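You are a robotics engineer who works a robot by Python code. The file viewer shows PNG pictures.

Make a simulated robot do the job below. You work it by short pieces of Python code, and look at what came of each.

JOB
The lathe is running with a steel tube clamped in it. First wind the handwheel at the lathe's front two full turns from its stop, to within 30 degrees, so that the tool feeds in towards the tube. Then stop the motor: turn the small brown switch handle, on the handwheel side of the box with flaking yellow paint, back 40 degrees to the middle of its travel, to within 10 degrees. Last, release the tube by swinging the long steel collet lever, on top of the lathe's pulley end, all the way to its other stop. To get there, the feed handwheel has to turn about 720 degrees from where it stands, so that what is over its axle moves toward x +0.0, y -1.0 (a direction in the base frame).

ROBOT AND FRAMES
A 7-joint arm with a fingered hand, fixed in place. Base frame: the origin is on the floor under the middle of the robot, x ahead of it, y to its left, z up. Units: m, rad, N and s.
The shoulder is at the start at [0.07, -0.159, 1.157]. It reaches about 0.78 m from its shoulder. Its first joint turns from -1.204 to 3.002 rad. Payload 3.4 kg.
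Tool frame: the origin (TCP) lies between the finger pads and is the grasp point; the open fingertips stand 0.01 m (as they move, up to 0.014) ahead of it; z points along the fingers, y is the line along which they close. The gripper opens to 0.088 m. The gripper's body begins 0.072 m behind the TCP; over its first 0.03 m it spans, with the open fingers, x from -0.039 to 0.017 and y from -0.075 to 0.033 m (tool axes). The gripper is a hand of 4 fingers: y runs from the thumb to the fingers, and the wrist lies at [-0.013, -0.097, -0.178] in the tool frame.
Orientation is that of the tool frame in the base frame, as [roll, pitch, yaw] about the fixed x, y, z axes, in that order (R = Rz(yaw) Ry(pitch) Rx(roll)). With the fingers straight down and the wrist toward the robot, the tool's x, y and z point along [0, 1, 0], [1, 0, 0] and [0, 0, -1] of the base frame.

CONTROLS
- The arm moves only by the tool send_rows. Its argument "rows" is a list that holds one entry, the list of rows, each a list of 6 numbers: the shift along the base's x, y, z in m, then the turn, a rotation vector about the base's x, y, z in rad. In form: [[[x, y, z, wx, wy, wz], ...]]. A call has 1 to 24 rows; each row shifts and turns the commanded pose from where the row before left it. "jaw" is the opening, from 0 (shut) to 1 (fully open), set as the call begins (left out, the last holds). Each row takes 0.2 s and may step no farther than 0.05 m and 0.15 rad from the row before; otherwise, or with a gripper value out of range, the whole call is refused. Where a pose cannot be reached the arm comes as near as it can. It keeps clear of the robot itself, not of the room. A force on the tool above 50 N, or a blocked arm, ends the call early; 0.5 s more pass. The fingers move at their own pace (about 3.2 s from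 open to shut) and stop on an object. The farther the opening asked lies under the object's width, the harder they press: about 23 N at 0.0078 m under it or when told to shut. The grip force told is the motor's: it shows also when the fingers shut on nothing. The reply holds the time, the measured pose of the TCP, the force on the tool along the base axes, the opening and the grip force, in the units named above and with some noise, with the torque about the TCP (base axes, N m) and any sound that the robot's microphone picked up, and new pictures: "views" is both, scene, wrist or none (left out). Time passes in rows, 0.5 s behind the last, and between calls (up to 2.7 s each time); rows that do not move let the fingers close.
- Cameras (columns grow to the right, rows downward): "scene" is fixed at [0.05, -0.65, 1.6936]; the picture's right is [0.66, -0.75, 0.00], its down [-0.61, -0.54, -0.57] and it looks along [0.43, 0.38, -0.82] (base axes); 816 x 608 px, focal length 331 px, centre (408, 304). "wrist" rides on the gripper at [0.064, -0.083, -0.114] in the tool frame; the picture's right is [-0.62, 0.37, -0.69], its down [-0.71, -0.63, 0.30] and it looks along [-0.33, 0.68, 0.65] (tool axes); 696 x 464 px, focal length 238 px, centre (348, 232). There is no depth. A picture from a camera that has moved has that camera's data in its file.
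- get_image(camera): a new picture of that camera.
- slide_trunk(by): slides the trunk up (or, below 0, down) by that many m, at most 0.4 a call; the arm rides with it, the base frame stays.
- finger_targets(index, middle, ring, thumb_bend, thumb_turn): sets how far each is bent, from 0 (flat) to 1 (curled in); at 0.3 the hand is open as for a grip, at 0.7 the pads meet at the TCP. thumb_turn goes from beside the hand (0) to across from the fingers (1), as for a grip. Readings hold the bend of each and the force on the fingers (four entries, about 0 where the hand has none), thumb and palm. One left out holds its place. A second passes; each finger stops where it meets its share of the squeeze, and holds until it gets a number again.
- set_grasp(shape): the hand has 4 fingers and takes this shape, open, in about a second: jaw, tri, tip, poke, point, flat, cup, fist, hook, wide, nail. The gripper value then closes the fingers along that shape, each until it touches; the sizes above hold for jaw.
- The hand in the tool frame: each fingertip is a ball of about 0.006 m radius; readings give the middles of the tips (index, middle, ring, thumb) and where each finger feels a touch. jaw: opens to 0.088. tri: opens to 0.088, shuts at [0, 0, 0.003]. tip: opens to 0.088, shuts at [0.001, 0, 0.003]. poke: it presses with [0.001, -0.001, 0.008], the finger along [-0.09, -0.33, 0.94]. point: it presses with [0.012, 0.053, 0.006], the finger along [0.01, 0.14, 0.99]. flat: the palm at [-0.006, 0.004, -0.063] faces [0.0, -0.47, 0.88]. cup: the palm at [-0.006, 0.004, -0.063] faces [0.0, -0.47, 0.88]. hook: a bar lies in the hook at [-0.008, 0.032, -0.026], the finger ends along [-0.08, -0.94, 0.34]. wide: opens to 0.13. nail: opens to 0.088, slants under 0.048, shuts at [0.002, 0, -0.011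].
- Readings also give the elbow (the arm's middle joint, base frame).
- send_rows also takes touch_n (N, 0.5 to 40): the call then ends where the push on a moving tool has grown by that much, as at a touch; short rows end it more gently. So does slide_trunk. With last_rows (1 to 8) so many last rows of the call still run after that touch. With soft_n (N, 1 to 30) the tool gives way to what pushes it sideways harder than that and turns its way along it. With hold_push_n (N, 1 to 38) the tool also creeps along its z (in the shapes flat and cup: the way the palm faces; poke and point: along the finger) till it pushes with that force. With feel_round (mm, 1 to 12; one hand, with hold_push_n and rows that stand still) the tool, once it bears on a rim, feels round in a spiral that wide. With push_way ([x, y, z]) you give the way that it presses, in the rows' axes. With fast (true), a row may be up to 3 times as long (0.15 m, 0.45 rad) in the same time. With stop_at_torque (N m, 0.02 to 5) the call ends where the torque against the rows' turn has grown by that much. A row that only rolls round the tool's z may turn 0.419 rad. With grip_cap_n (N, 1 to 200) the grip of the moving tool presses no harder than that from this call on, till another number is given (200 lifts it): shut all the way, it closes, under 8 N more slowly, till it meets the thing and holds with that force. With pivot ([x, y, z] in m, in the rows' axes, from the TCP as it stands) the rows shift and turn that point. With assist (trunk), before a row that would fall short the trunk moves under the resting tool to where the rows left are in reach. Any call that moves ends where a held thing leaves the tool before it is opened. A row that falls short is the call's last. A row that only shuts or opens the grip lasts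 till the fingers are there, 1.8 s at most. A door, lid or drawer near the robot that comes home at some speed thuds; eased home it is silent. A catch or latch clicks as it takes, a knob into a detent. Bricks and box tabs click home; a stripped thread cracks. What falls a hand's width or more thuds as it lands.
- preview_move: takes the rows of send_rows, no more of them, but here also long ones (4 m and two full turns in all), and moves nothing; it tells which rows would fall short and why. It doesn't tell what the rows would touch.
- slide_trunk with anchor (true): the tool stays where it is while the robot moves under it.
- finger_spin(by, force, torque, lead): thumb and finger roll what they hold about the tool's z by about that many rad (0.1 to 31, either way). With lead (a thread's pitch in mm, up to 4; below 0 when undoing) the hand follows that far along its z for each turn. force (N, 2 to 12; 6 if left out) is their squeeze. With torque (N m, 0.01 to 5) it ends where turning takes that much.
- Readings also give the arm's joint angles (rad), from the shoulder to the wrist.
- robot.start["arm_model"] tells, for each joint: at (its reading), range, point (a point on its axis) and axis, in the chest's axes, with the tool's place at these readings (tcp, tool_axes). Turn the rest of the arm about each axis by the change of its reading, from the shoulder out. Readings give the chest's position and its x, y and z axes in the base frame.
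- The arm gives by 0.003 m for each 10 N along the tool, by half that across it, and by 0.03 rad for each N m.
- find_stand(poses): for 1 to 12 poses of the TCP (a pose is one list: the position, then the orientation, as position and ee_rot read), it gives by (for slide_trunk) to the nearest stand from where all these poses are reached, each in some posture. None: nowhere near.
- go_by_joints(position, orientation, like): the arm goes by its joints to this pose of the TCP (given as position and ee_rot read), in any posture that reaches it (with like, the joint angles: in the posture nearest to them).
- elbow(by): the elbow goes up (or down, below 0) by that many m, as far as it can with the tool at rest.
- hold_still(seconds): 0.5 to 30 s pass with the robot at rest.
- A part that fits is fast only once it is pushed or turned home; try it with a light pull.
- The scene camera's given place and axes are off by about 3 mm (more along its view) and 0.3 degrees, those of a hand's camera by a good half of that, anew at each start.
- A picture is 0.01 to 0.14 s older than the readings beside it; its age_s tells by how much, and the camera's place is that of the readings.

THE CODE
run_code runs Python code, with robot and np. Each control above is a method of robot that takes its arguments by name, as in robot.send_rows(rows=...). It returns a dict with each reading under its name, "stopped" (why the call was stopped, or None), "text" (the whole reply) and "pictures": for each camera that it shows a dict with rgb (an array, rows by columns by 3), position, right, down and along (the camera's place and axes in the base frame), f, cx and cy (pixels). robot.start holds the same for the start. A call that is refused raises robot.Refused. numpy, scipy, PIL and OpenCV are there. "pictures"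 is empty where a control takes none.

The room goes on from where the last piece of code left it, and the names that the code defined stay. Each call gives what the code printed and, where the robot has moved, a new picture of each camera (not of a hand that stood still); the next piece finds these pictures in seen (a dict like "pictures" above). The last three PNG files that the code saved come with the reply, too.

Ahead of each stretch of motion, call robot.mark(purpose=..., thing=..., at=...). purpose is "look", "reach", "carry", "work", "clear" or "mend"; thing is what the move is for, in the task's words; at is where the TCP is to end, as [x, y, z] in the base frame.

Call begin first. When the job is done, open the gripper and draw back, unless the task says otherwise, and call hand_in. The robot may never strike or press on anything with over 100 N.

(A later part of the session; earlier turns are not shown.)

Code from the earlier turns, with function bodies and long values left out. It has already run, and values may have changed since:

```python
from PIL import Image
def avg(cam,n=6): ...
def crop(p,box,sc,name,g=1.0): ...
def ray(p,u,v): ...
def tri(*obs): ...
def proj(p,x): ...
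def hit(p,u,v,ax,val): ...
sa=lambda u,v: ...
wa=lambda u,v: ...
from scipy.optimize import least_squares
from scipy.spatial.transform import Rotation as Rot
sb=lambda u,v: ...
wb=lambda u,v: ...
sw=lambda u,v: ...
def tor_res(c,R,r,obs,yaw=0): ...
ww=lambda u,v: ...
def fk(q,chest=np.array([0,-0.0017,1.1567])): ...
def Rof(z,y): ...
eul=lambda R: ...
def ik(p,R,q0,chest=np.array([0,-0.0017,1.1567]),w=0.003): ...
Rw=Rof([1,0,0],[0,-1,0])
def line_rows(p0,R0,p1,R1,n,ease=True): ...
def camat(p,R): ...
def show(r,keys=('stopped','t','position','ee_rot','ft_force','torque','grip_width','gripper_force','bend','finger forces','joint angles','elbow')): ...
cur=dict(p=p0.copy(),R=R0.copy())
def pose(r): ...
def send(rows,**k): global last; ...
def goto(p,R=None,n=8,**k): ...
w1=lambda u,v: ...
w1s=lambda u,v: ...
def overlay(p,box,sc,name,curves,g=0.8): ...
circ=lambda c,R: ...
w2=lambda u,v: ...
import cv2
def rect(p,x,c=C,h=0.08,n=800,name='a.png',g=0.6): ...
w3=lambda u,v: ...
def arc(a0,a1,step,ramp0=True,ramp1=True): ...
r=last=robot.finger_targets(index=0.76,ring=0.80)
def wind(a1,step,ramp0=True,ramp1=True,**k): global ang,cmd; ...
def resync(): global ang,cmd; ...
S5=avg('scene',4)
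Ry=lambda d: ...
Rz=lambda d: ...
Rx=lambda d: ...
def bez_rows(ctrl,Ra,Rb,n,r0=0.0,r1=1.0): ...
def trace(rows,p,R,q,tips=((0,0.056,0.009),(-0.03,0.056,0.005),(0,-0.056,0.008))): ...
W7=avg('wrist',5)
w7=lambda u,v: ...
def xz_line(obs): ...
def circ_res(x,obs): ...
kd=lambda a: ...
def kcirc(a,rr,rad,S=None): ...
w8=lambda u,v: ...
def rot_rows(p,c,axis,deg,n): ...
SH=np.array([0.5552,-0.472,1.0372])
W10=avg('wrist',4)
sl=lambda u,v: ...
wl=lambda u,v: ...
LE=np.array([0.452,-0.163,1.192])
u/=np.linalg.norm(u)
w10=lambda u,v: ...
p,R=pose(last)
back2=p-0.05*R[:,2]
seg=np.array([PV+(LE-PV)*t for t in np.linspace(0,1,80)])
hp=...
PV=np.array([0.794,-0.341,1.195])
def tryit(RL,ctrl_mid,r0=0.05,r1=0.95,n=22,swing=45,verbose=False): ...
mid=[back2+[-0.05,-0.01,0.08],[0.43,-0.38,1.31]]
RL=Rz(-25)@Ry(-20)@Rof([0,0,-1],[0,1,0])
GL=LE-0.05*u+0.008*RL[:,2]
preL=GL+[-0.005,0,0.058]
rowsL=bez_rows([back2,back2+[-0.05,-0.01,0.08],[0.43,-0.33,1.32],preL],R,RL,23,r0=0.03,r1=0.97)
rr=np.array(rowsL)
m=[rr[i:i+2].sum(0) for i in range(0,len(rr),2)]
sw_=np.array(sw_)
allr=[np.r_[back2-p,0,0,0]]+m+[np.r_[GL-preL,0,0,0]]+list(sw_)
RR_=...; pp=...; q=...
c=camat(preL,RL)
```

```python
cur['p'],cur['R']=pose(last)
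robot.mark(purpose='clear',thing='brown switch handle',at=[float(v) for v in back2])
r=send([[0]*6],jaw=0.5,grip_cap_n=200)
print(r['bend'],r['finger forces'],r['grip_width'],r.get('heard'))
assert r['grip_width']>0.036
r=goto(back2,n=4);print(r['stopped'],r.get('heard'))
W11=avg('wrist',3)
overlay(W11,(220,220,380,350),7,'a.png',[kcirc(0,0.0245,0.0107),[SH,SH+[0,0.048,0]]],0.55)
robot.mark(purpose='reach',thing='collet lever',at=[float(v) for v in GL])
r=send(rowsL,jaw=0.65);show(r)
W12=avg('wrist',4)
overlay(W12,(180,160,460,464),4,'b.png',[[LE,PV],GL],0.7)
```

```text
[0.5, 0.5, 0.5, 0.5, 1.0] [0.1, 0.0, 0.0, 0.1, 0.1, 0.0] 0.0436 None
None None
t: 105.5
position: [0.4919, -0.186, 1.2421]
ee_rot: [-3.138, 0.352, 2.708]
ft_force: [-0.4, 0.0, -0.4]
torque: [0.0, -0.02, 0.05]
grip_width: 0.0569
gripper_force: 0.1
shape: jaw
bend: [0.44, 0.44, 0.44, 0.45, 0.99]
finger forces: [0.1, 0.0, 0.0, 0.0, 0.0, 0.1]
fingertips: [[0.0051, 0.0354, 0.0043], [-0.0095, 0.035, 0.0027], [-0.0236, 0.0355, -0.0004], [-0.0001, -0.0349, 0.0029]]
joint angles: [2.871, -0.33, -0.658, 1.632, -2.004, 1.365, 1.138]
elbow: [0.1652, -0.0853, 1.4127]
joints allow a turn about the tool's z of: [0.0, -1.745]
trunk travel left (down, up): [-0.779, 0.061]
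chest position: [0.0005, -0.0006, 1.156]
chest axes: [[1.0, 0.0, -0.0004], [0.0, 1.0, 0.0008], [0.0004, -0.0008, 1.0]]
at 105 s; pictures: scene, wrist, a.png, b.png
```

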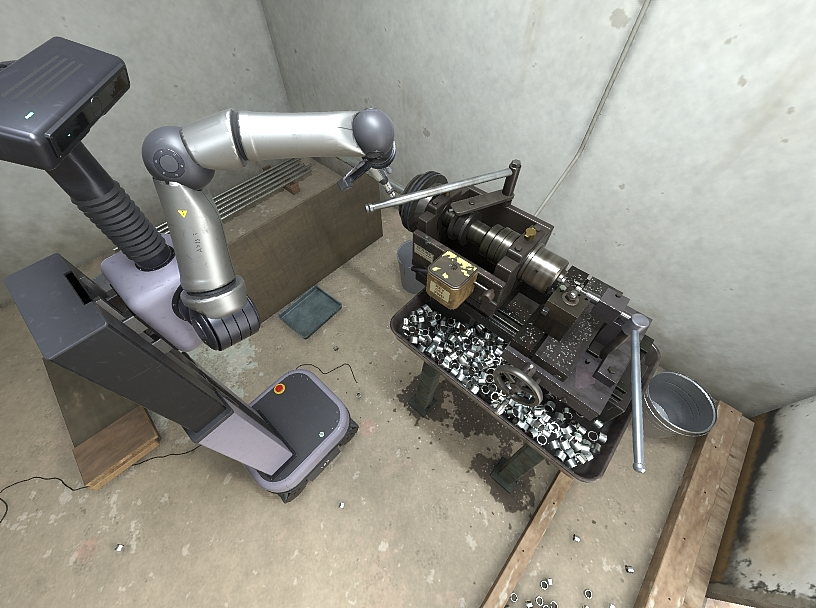

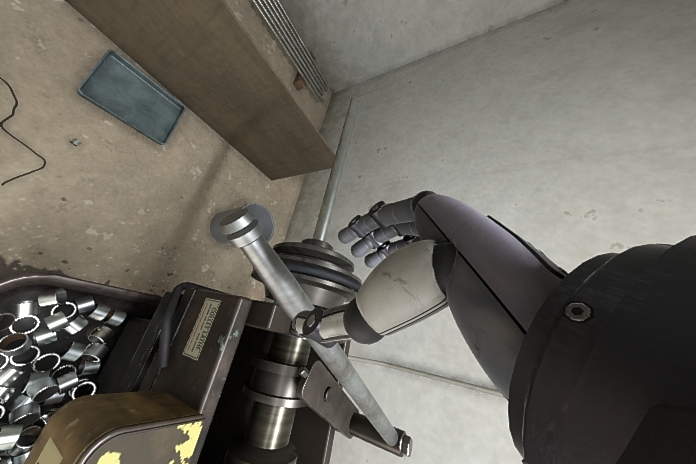

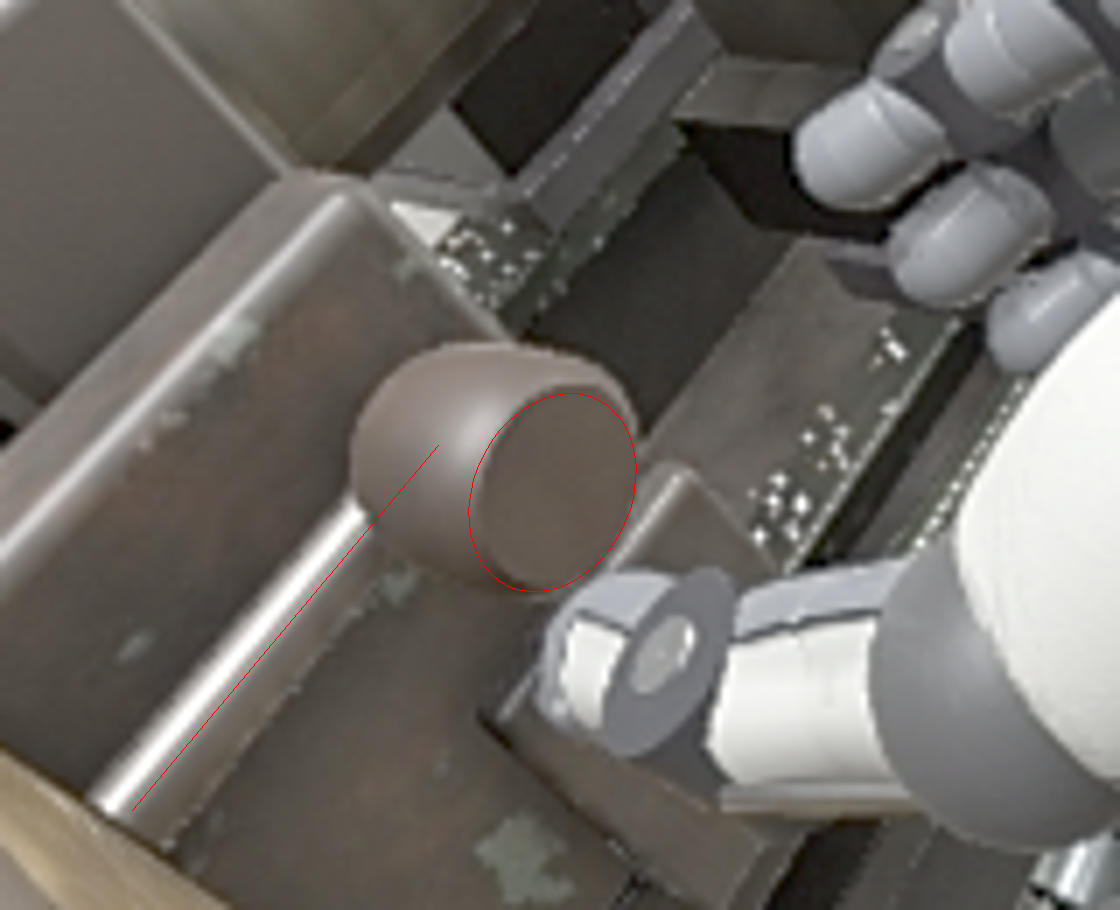

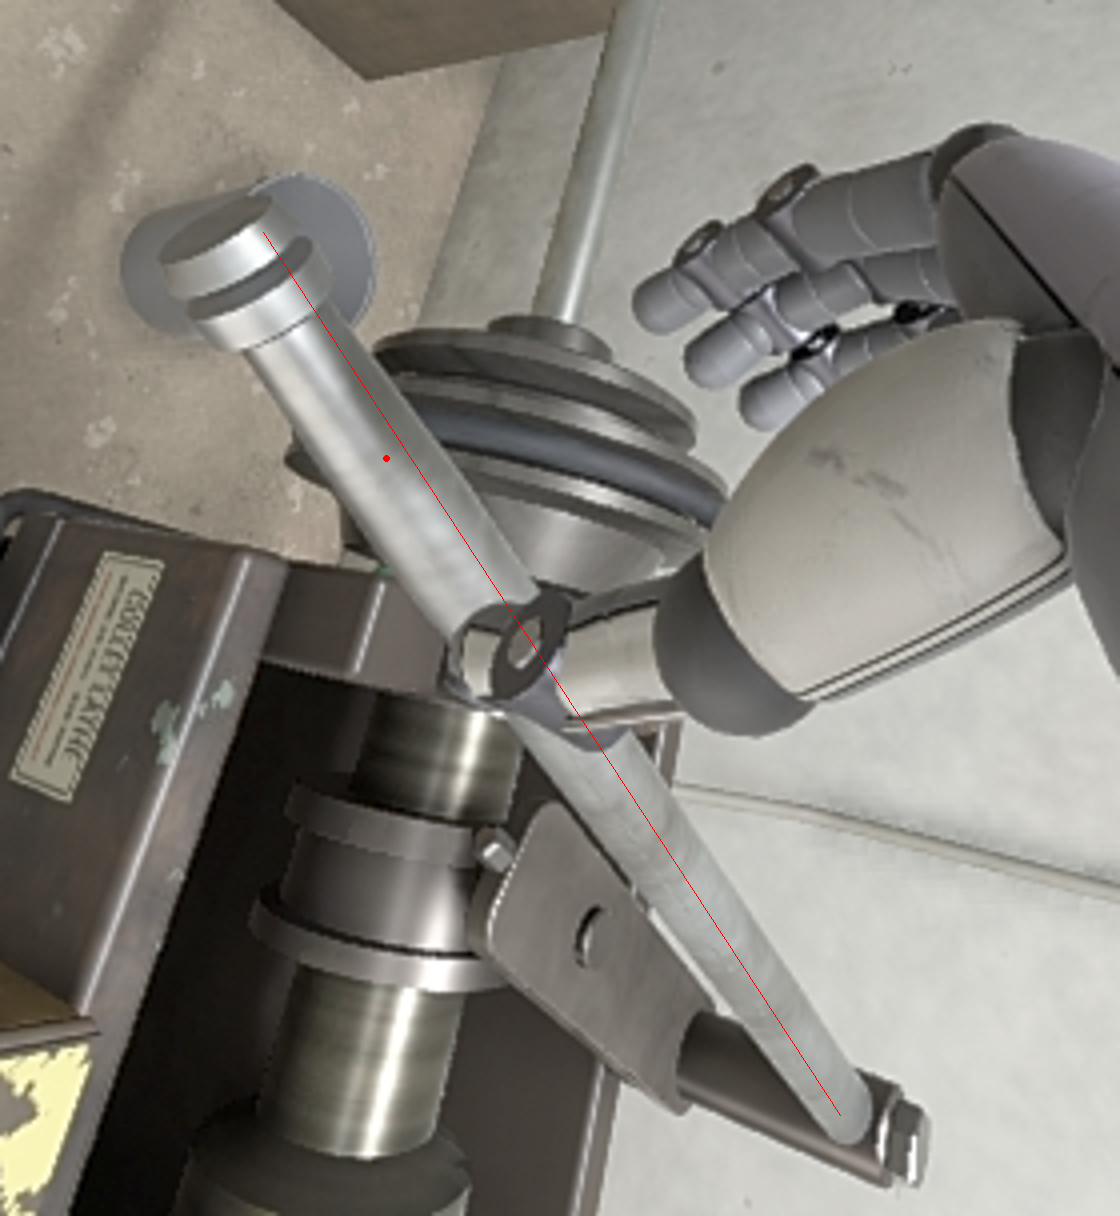

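```python
w12=lambda u,v:(W12,180+u/4,160+v/4)
w7l=lambda u,v:(W7,u/5,280+v/5)
print('end',tri(w12(214,230),wl(68,172)),tri(w12(214,230),sl(98,410)),tri(w12(214,230),sl(98,410),wl(68,172)))
print('top',tri(w12(920,1147),wl(1068,262)),tri(w12(920,1147),sl(997,133)),tri(w12(920,1147),sl(997,133),wl(1068,262)))
print('pin',tri(w12(595,935),wl(768,370)),tri(w12(595,935),sl(730,378)))
lev=[w12(214,230),w12(280,330),w12(495,618),w12(600,775),w12(830,1098),wl(68,172),wl(165,188),wl(600,243),wl(1000,290),w7l(10,420),w7l(290,332),sl(145,398),sl(550,295),sl(940,198)]
wt=np.array([1]*11+[0.3]*3)
def lres(x):
    A=np.array([0.45,x[0],x[1]]);B=np.array([0.8,x[2],x[3]]);e=(B-A)/np.linalg.norm(B-A);out=[]
    for ob in lev:
        o,d=ray(*ob);n=np.cross(d,e);out.append((A-o)@n/np.linalg.norm(n))
    return np.array(out)*wt
f=least_squares(lres,[-0.16,1.19,-0.34,1.19]);print(f.x,f.fun)
f2=least_squares(lambda x:lres([x[0],x[1],x[2],x[1]]),[-0.16,1.19,-0.34]);print(f2.x,f2.fun)
def xy_line(obs):
    A=[];b=[]
    for ob in obs:
        o,d=ray(*ob);n=np.array([-d[1],d[0]]);n/=np.linalg.norm(n);A.append(n);b.append(n@o[:2])
    x=np.linalg.lstsq(np.array(A),np.array(b),rcond=None)[0];return x,np.array(A)@x-b
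print('post',xy_line([w12(920,1147),wl(1068,262),w10(200,498),w10(60,385)]),xy_line([w12(920,1147),wl(1068,262),w10(200,498),sl(997,133)]))
```

```text
end (array([ 0.4415, -0.1678,  1.1965]), [0.0008, 0.0008]) (array([ 0.4454, -0.1683,  1.1945]), [0.0025, 0.0025]) (array([ 0.4472, -0.1656,  1.1911]), [0.0022, 0.0032, 0.0016])
top (array([ 0.7902, -0.3396,  1.2245]), [0.0004, 0.0004]) (array([ 0.8022, -0.3439,  1.22  ]), [0.0021, 0.0021]) (array([ 0.8026, -0.3427,  1.2193]), [0.0024, 0.0025, 0.0023])
pin (array([ 0.6962, -0.2936,  1.1355]), [0.0006, 0.0006]) (array([ 0.704 , -0.2961,  1.1289]), [0.0024, 0.0024])
[-0.1757  1.201  -0.3448  1.1991] [ 0.0002 -0.0005  0.0007 -0.0004 -0.0009  0.0005 -0.0002 -0.0001  0.0014  0.0003 -0.0003 -0.0004 -0.0007 -0.0013]
[-0.1749  1.1998 -0.3454] [ 0.0001 -0.0006  0.0007 -0.0004 -0.0008  0.0006 -0.0002 -0.0001  0.0014  0.0004 -0.0004 -0.0003 -0.0007 -0.0013]
post (array([ 0.7971, -0.3409]), array([ 0.0004, -0.0007, -0.0018,  0.0022])) (array([ 0.8026, -0.3413]), array([ 0.0015, -0.0008, -0.0034,  0.0029]))
at 105 s; pictures: none, as the robot has not moved
```

```python
PV=np.array([0.797,-0.342,1.198]);LP=np.array([0.492,-0.1935,1.198])
GL=LP+0.007*RL[:,2]
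robot.mark(purpose='reach',thing='collet lever',at=[float(v) for v in GL])
cur['p'],cur['R']=pose(last)
r=goto(GL,RL,n=6);show(r)
W13=avg('wrist',4)
overlay(W13,(200,160,480,464),4,'b.png',[[LP+(LP-PV)*0.16,PV],pose(r)[0]],0.7)
```

```text
t: 107.1
position: [0.4951, -0.1944, 1.1909]
ee_rot: [-3.142, 0.35, 2.707]
ft_force: [1.0, -1.0, 0.5]
torque: [-0.04, 0.0, 0.01]
grip_width: 0.0569
gripper_force: 0.0
shape: jaw
bend: [0.44, 0.44, 0.44, 0.45, 0.99]
finger forces: [0.0, 0.0, 0.1, 0.1, 0.1, 0.0]
fingertips: [[0.0051, 0.0354, 0.0043], [-0.0095, 0.035, 0.0027], [-0.0236, 0.0355, -0.0004], [-0.0001, -0.0349, 0.0029]]
joint angles: [2.827, -0.314, -0.635, 1.751, -1.948, 1.271, 1.0]
elbow: [0.1758, -0.088, 1.4079]
joints allow a turn about the tool's z of: [0.0, -1.92]
trunk travel left (down, up): [-0.779, 0.061]
chest position: [0.0005, -0.0007, 1.156]
chest axes: [[1.0, 0.0, -0.0004], [0.0, 1.0, 0.0009], [0.0004, -0.0009, 1.0]]
at 107 s; pictures: scene, wrist, b.png
```

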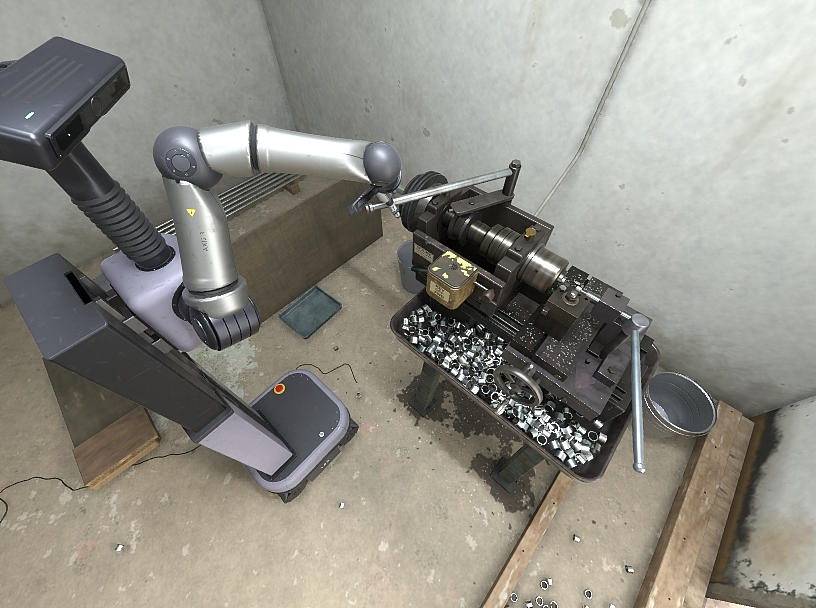

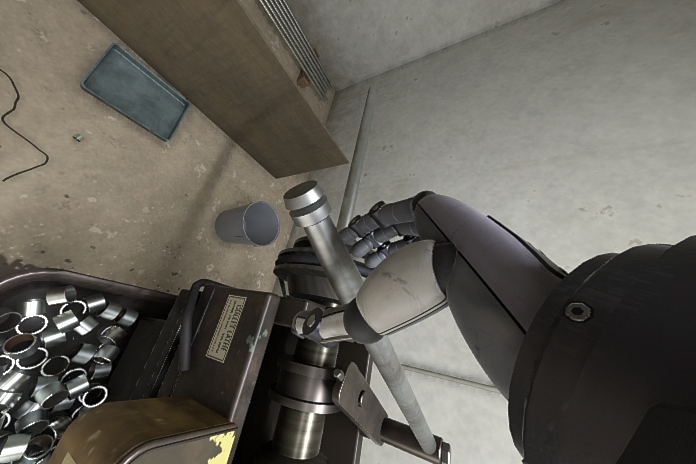

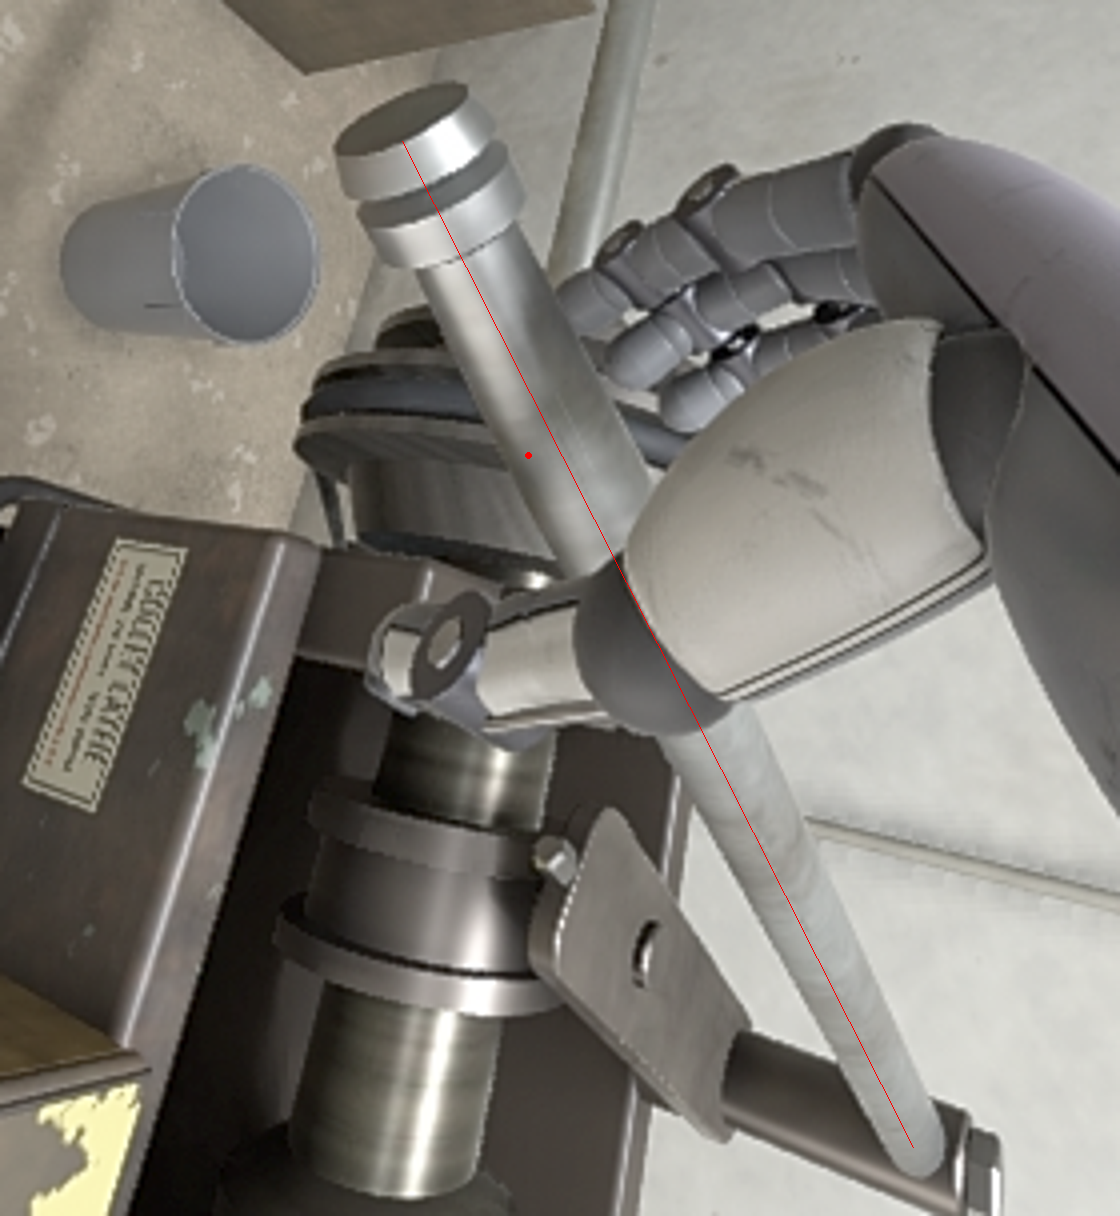

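```python
r=send([[0]*6]*3,jaw=0.0,grip_cap_n=20);show(r)
assert r['grip_width']>0.008 and np.linalg.norm(r['mean force'])<10
PL0=pose(r)[0].copy()
def lever_ang(p): 
    d=np.array(p)-PV;return np.degrees(np.arctan2(-d[1],-d[0]))
rowsS,pe=rot_rows(PL0,PV,[0,0,1],12,10);rowsS=np.array(rowsS);rowsS[:,3:]*=0.7
robot.mark(purpose='work',thing='collet lever',at=[float(v) for v in PV+Rz(30)@(PL0-PV)])
r=send(rowsS,touch_n=20);show(r);print(lever_ang(PL0),lever_ang(r['position']))
```

```text
t: 109.9
position: [0.496, -0.1963, 1.1891]
ee_rot: [-3.14, 0.352, 2.71]
ft_force: [-2.2, -0.5, -1.4]
mean force: [-0.25, 0.17, -0.08]
torque: [-0.06, -0.03, 0.15]
grip_width: 0.0063
gripper_force: 20.2
shape: jaw
bend: [0.71, 0.7, 0.66, 0.65, 1.0]
finger forces: [9.8, 5.0, 5.5, 0.0, 19.0, 0.0]
fingertips: [[0.0064, 0.0027, 0.0019], [-0.0083, 0.0066, 0.0021], [-0.0228, 0.0115, 0.0008], [0.0002, -0.009, 0.0013]]
touch: [[0.0067, 0.0074, -0.0111], [-0.01, 0.005, 0.0001], [-0.0229, 0.008, 0.0009], [-0.0003, -0.0096, -0.007]]
joint angles: [2.824, -0.314, -0.634, 1.754, -1.948, 1.269, 0.995]
elbow: [0.1785, -0.0901, 1.4065]
joints allow a turn about the tool's z of: [0.0, -1.92]
trunk travel left (down, up): [-0.779, 0.061]
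chest position: [0.0003, -0.0006, 1.1569]
chest axes: [[1.0, -0.0001, -0.0007], [0.0001, 1.0, 0.0013], [0.0007, -0.0013, 1.0]]
Traceback (most recent call last):
  File "code35", line 3, in <module>
    assert r['grip_width']>0.008 and np.linalg.norm(r['mean force'])<10
           ^^^^^^^^^^^^^^^^^^^^^^^^^^^^^^^^^^^^^^^^^^^^^^^^^^^^^^^^^^^^
AssertionError
at 110 s; pictures: scene, wrist
```

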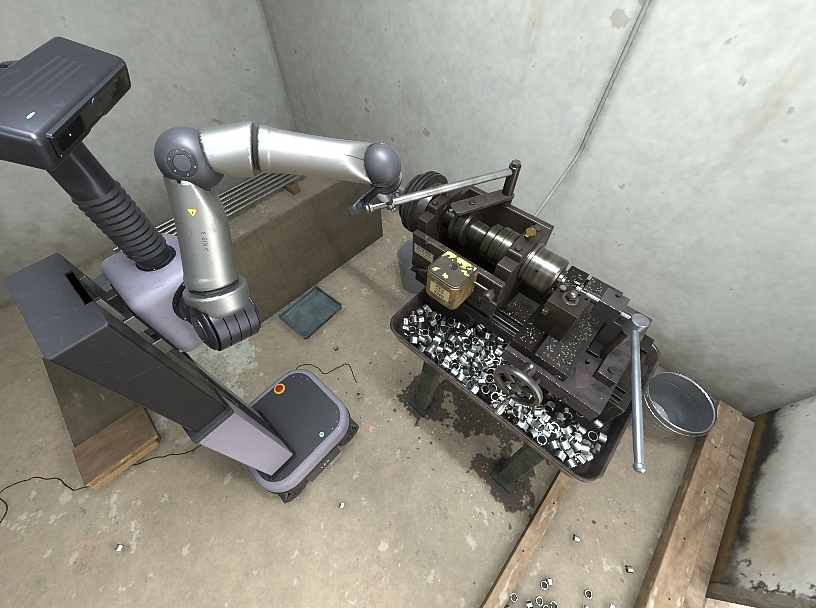

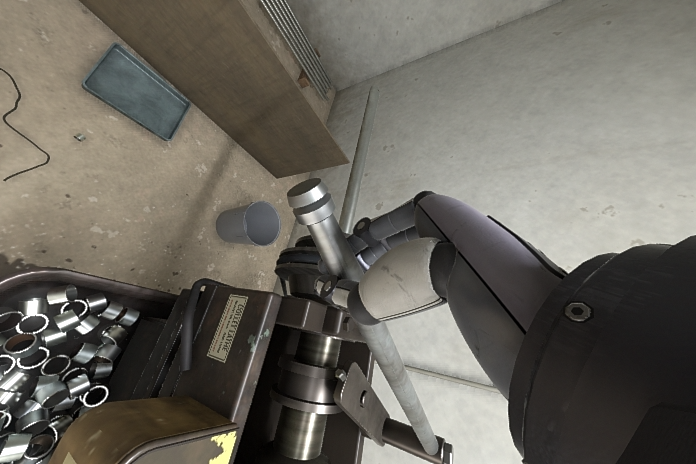

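```python
PL0=np.array([0.4955,-0.1955,1.190])
def lever_ang(p): 
    d=np.array(p)-PV;return np.degrees(np.arctan2(-d[1],-d[0]))
rowsS,pe=rot_rows(PL0,PV,[0,0,1],34,22);rowsS=np.array(rowsS);rowsS[:,3:]*=0.75
robot.mark(purpose='work',thing='collet lever',at=[float(v) for v in pe])
r=send(rowsS,touch_n=16);show(r);print(lever_ang(PL0),lever_ang(r['position']))
```

```text
t: 111.5
position: [0.4927, -0.2019, 1.1868]
ee_rot: [-3.132, 0.347, 2.764]
ft_force: [-1.7, 10.1, -3.8]
torque: [-0.14, 0.0, 0.07]
grip_width: 0.0055
gripper_force: 20.4
shape: jaw
bend: [0.69, 0.7, 0.63, 0.67, 1.0]
finger forces: [18.6, 4.7, 3.4, 0.0, 14.5, 0.0]
fingertips: [[0.0028, 0.0076, 0.0024], [-0.0078, 0.0072, 0.0032], [-0.0242, 0.0133, 0.0014], [0.0008, -0.0053, 0.0006]]
touch: [[0.0018, 0.0129, -0.0123], [-0.009, 0.007, -0.001], [-0.0234, 0.0096, -0.0011], [0.0001, -0.0051, -0.0076]]
joint angles: [2.815, -0.279, -0.644, 1.74, -1.974, 1.304, 0.942]
elbow: [0.1757, -0.1005, 1.406]
joints allow a turn about the tool's z of: [0.175, -1.92]
trunk travel left (down, up): [-0.779, 0.061]
chest position: [0.0018, 0.0009, 1.156]
chest axes: [[1.0, -0.0005, -0.0015], [0.0005, 1.0, -0.0014], [0.0015, 0.0014, 1.0]]
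stopped in row 4: the force on the tool changed by as much as was asked; the commanded pose now lies on the row's line, as far along as the tool got
-25.915293674445618 -24.721386595692717
at 112 s; pictures: scene, wrist
```

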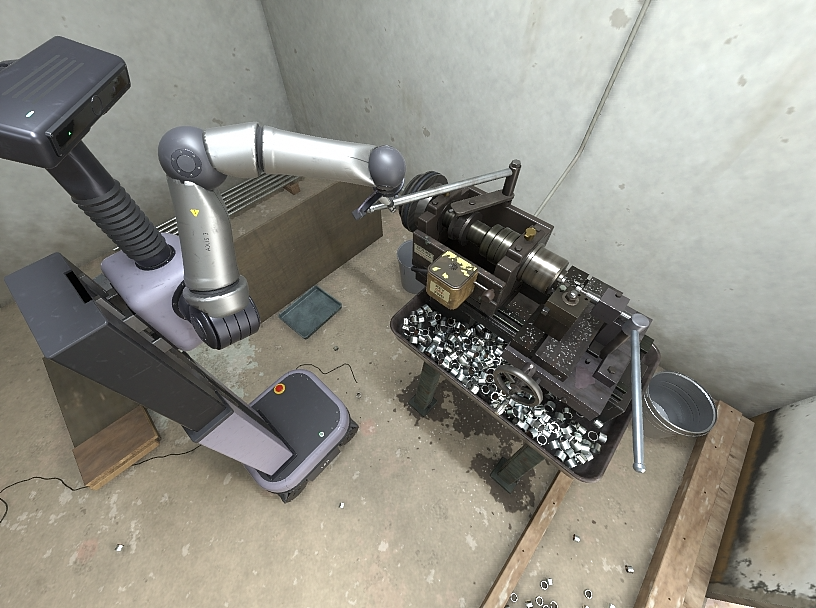

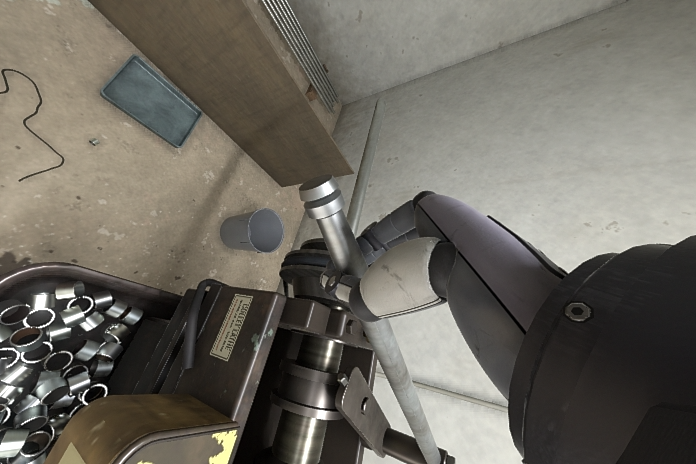

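```python
S14=avg('scene',6);W14=avg('wrist',5)
def lever_line(S):
    g=S['rgb'].astype(float).mean(2);return g
box=(355,150,535,250)
a=Image.fromarray(S5['rgb']).crop(box).resize((1080,600),Image.BICUBIC);b=Image.fromarray(S14['rgb']).crop(box).resize((1080,600),Image.BICUBIC)
ga=np.array(a.convert('L'));gb=np.array(b.convert('L'))
Image.fromarray(np.dstack([ga,gb,gb])).save('a.png')
def top(p,z,name,x0=0.42,x1=0.86,y0=-0.5,y1=-0.1,sc=2400,g=0.6):
    X,Y=np.meshgrid(np.arange(x1,x0,-1/sc),np.arange(y1,y0,-1/sc),indexing='ij')
    uv=proj(p,np.c_[X.ravel(),Y.ravel(),np.full(X.size,z)]).reshape(*X.shape,2).astype(np.float32)-0.5
    im=cv2.remap((255*(p['rgb']/255.)**g).astype(np.uint8),uv[...,0],uv[...,1],cv2.INTER_CUBIC)
    if name:Image.fromarray(im).save(name)
    return im
A=top(W13,1.198,None).mean(2).astype(np.uint8);B=top(W14,1.198,None).mean(2).astype(np.uint8)
Image.fromarray(np.dstack([A,B,B])).save('b.png')
top(S5,1.135,'c.png',x0=0.55,x1=0.86,y0=-0.52,y1=-0.12)
```

```text
at 112 s; pictures: a.png, b.png, c.png
```

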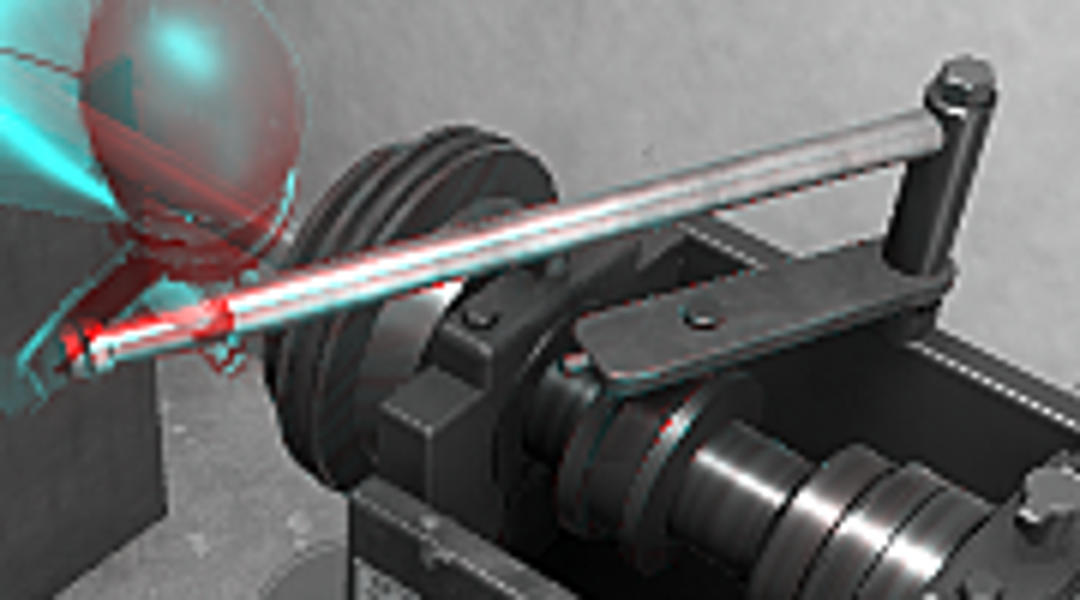

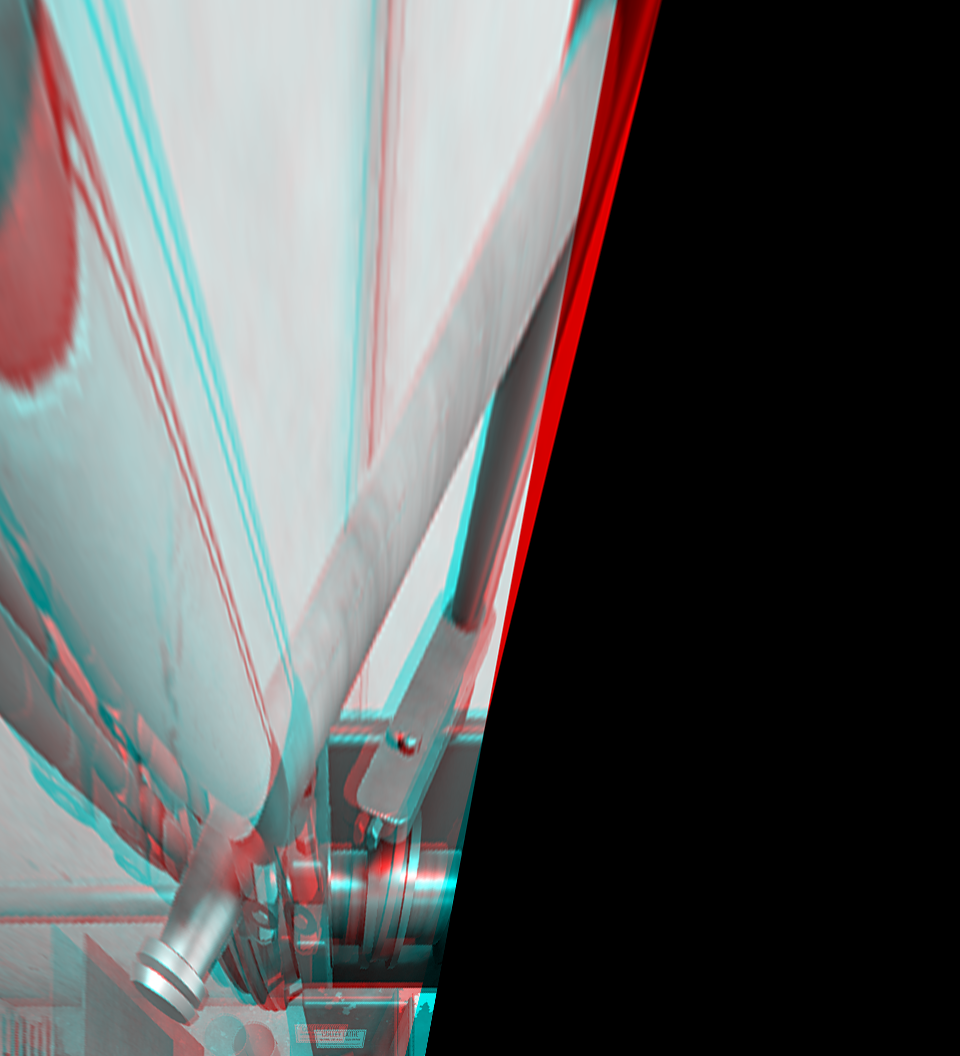

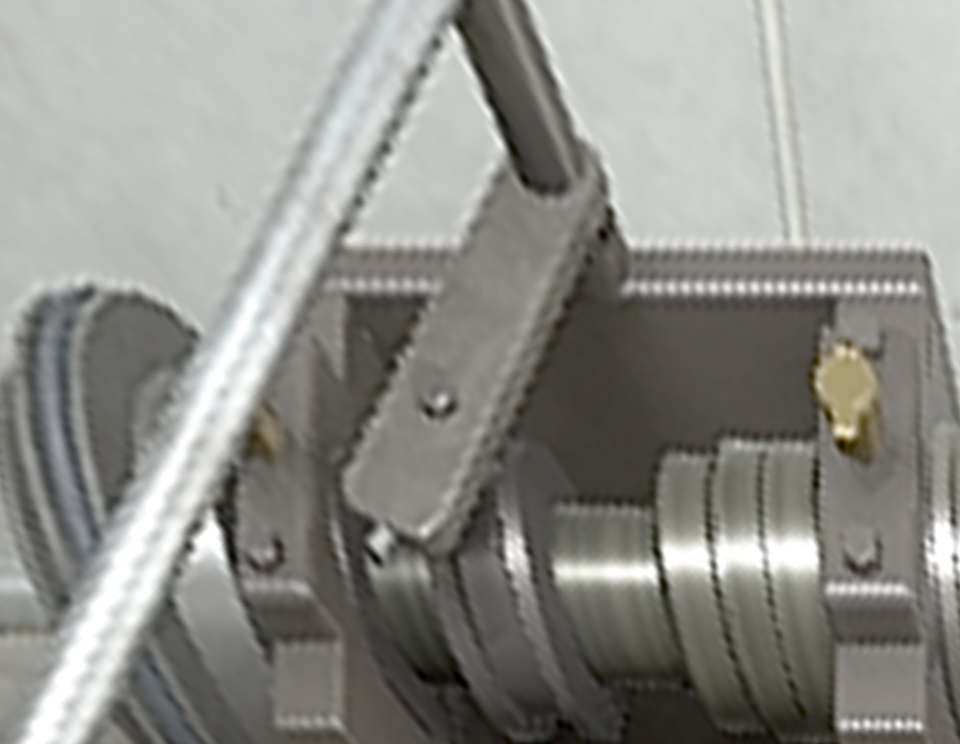

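```python
def swing(deg,n,**k):
    p=pose(last)[0]
    rowsS,pe=rot_rows(p,PV,[0,0,1],deg,n);rowsS=np.array(rowsS);rowsS[:,3:]*=0.85
    r=send(rowsS,**k);show(r);print('angle',lever_ang(r['position']),'radius',np.linalg.norm((pose(r)[0]-PV)[:2]));return r
r=swing(32,22,touch_n=18,grip_cap_n=200)
```

```text
t: 118.3
position: [0.4618, -0.3344, 1.1841]
ee_rot: [-3.132, 0.346, 3.137]
ft_force: [-0.3, 10.3, -0.1]
torque: [-0.14, 0.03, -0.04]
grip_width: 0.0042
gripper_force: 23.3
shape: jaw
bend: [0.68, 0.71, 0.62, 0.68, 1.0]
finger forces: [17.1, 4.6, 3.5, 0.0, 15.9, 0.0]
fingertips: [[0.0047, 0.0064, 0.0038], [-0.0088, 0.0052, 0.0017], [-0.023, 0.0139, 0.001], [0.0016, -0.0009, -0.0011]]
touch: [[0.0067, 0.0129, -0.0161], [-0.0105, 0.0091, -0.0031], [-0.0241, 0.0107, -0.0023], [0.0012, -0.003, -0.0097]]
joint angles: [2.686, 0.155, -0.789, 1.363, -2.265, 1.649, 0.585]
elbow: [0.2084, -0.2221, 1.3927]
joints allow a turn about the tool's z of: [1.745, -2.094]
trunk travel left (down, up): [-0.779, 0.061]
chest position: [0.0017, 0.0006, 1.1562]
chest axes: [[1.0, -0.0003, -0.0014], [0.0003, 1.0, -0.0012], [0.0014, 0.0012, 1.0]]
stopped in row 18: the force on the tool changed by as much as was asked; the commanded pose now lies on the row's line, as far along as the tool got
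angle -1.2988464526630805 radius 0.3352861464480751
at 118 s; pictures: scene, wrist
```

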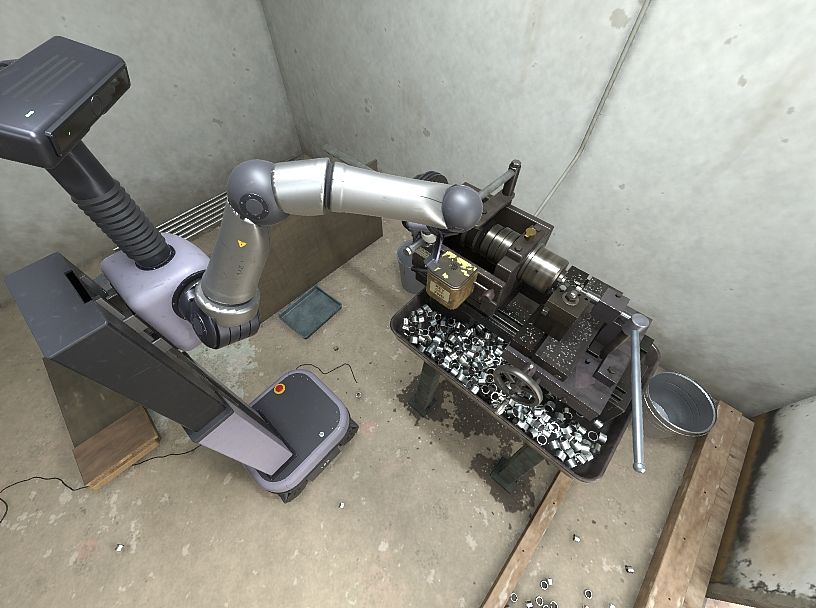

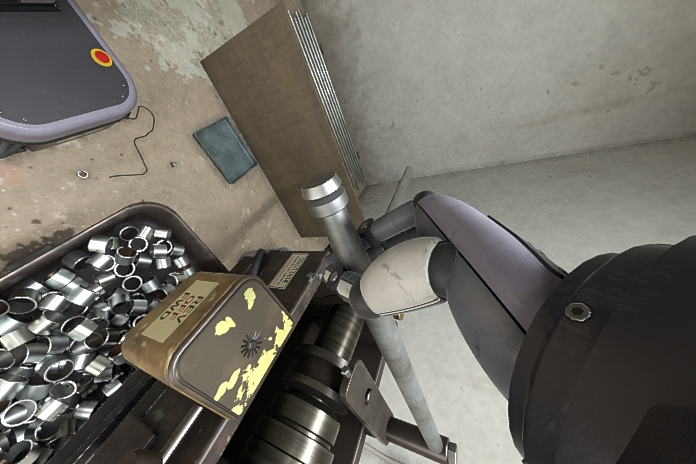

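```python
S15=avg('scene',6);W15=avg('wrist',5)
crop(W15,(240,290,470,464),5,'a.png',0.55)
crop(S15,(390,150,560,290),7,'b.png',0.7)
top(W15,1.198,'c.png',x0=0.40)
```

```text
at 118 s; pictures: a.png, b.png, c.png
```

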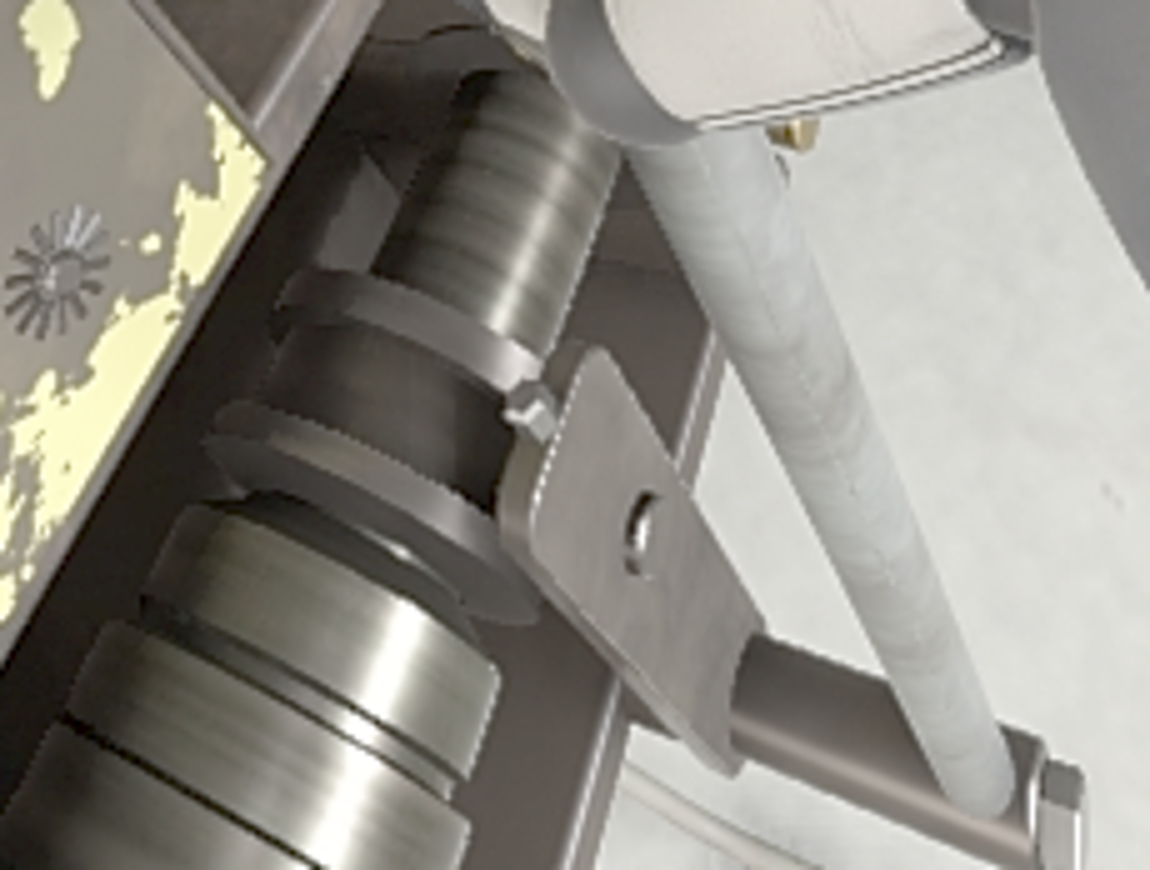

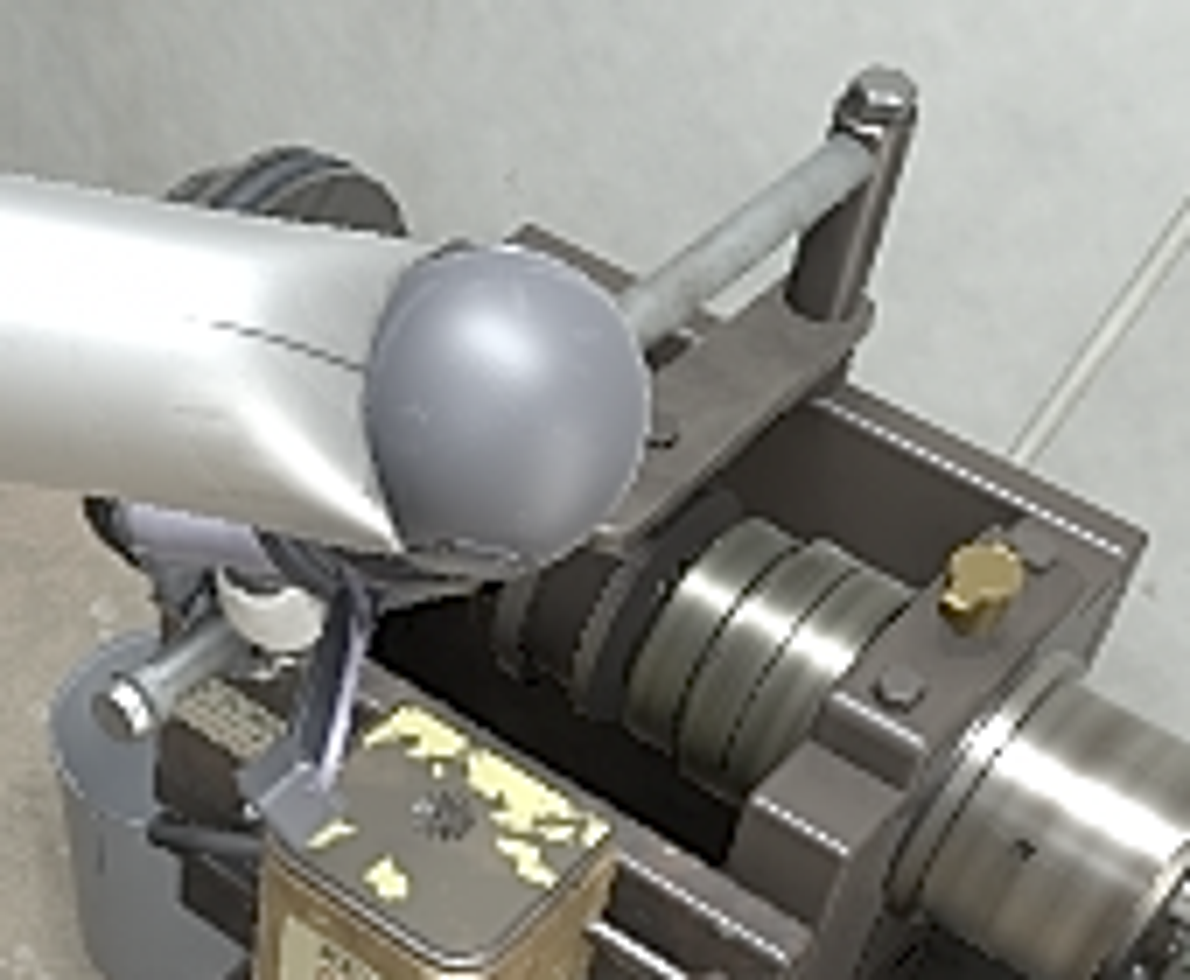

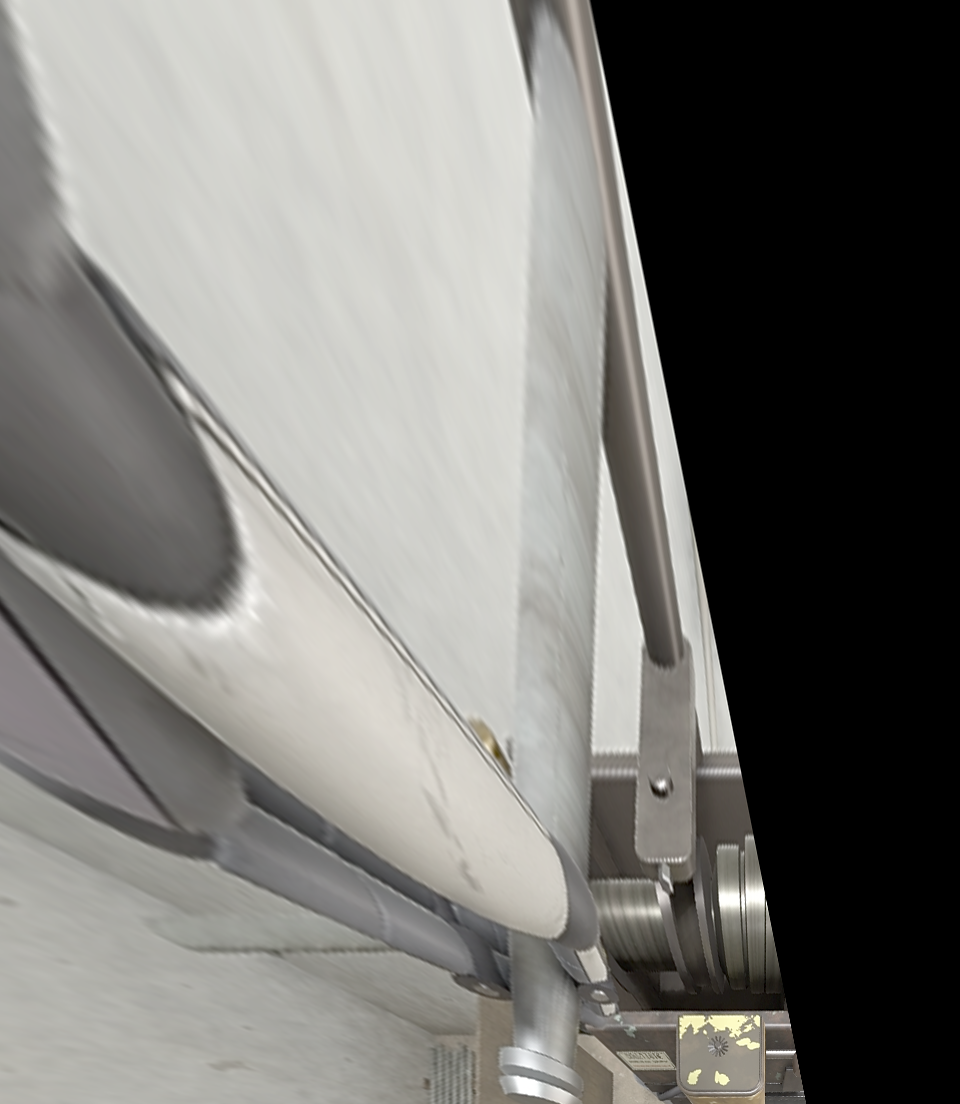

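```python
robot.mark(purpose='work',thing='collet lever',at=[0.462,-0.342,1.184])
r=swing(4,8,touch_n=19)
S16=avg('scene',6);W16=avg('wrist',4)
box=(390,150,560,290)
a=Image.fromarray(S15['rgb']).crop(box).resize((1190,980),Image.BICUBIC);b=Image.fromarray(S16['rgb']).crop(box).resize((1190,980),Image.BICUBIC)
ga=np.array(a.convert('L'));gb=np.array(b.convert('L'))
Image.fromarray(np.dstack([ga,gb,gb])).save('a.png')
```

```text
t: 120.1
position: [0.4627, -0.338, 1.1828]
ee_rot: [-3.129, 0.35, -3.114]
ft_force: [-1.3, 16.3, -0.3]
torque: [-0.23, 0.03, -0.09]
grip_width: 0.0042
gripper_force: 23.2
shape: jaw
bend: [0.65, 0.71, 0.62, 0.72, 1.0]
finger forces: [20.8, 3.9, 3.7, 0.0, 14.9, 0.1]
fingertips: [[0.0054, 0.0103, 0.0041], [-0.0078, 0.0045, 0.0027], [-0.023, 0.0139, 0.001], [0.0031, 0.0025, -0.0021]]
touch: [[0.0058, 0.0168, -0.0166], [-0.009, 0.0095, -0.0051], [-0.0237, 0.0117, -0.002], [0.0006, 0.0007, -0.0115]]
joint angles: [2.667, 0.173, -0.787, 1.332, -2.272, 1.672, 0.562]
elbow: [0.2115, -0.2286, 1.3878]
joints allow a turn about the tool's z of: [1.745, -2.094]
trunk travel left (down, up): [-0.779, 0.061]
chest position: [0.0019, 0.003, 1.1563]
chest axes: [[1.0, -0.0005, -0.001], [0.0005, 1.0, -0.0027], [0.001, 0.0027, 1.0]]
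stopped in row 6: the force on the tool changed by as much as was asked; the commanded pose now lies on the row's line, as far along as the tool got
angle -0.6855285125043034 radius 0.33432392974479114
at 120 s; pictures: scene, wrist, a.png
```

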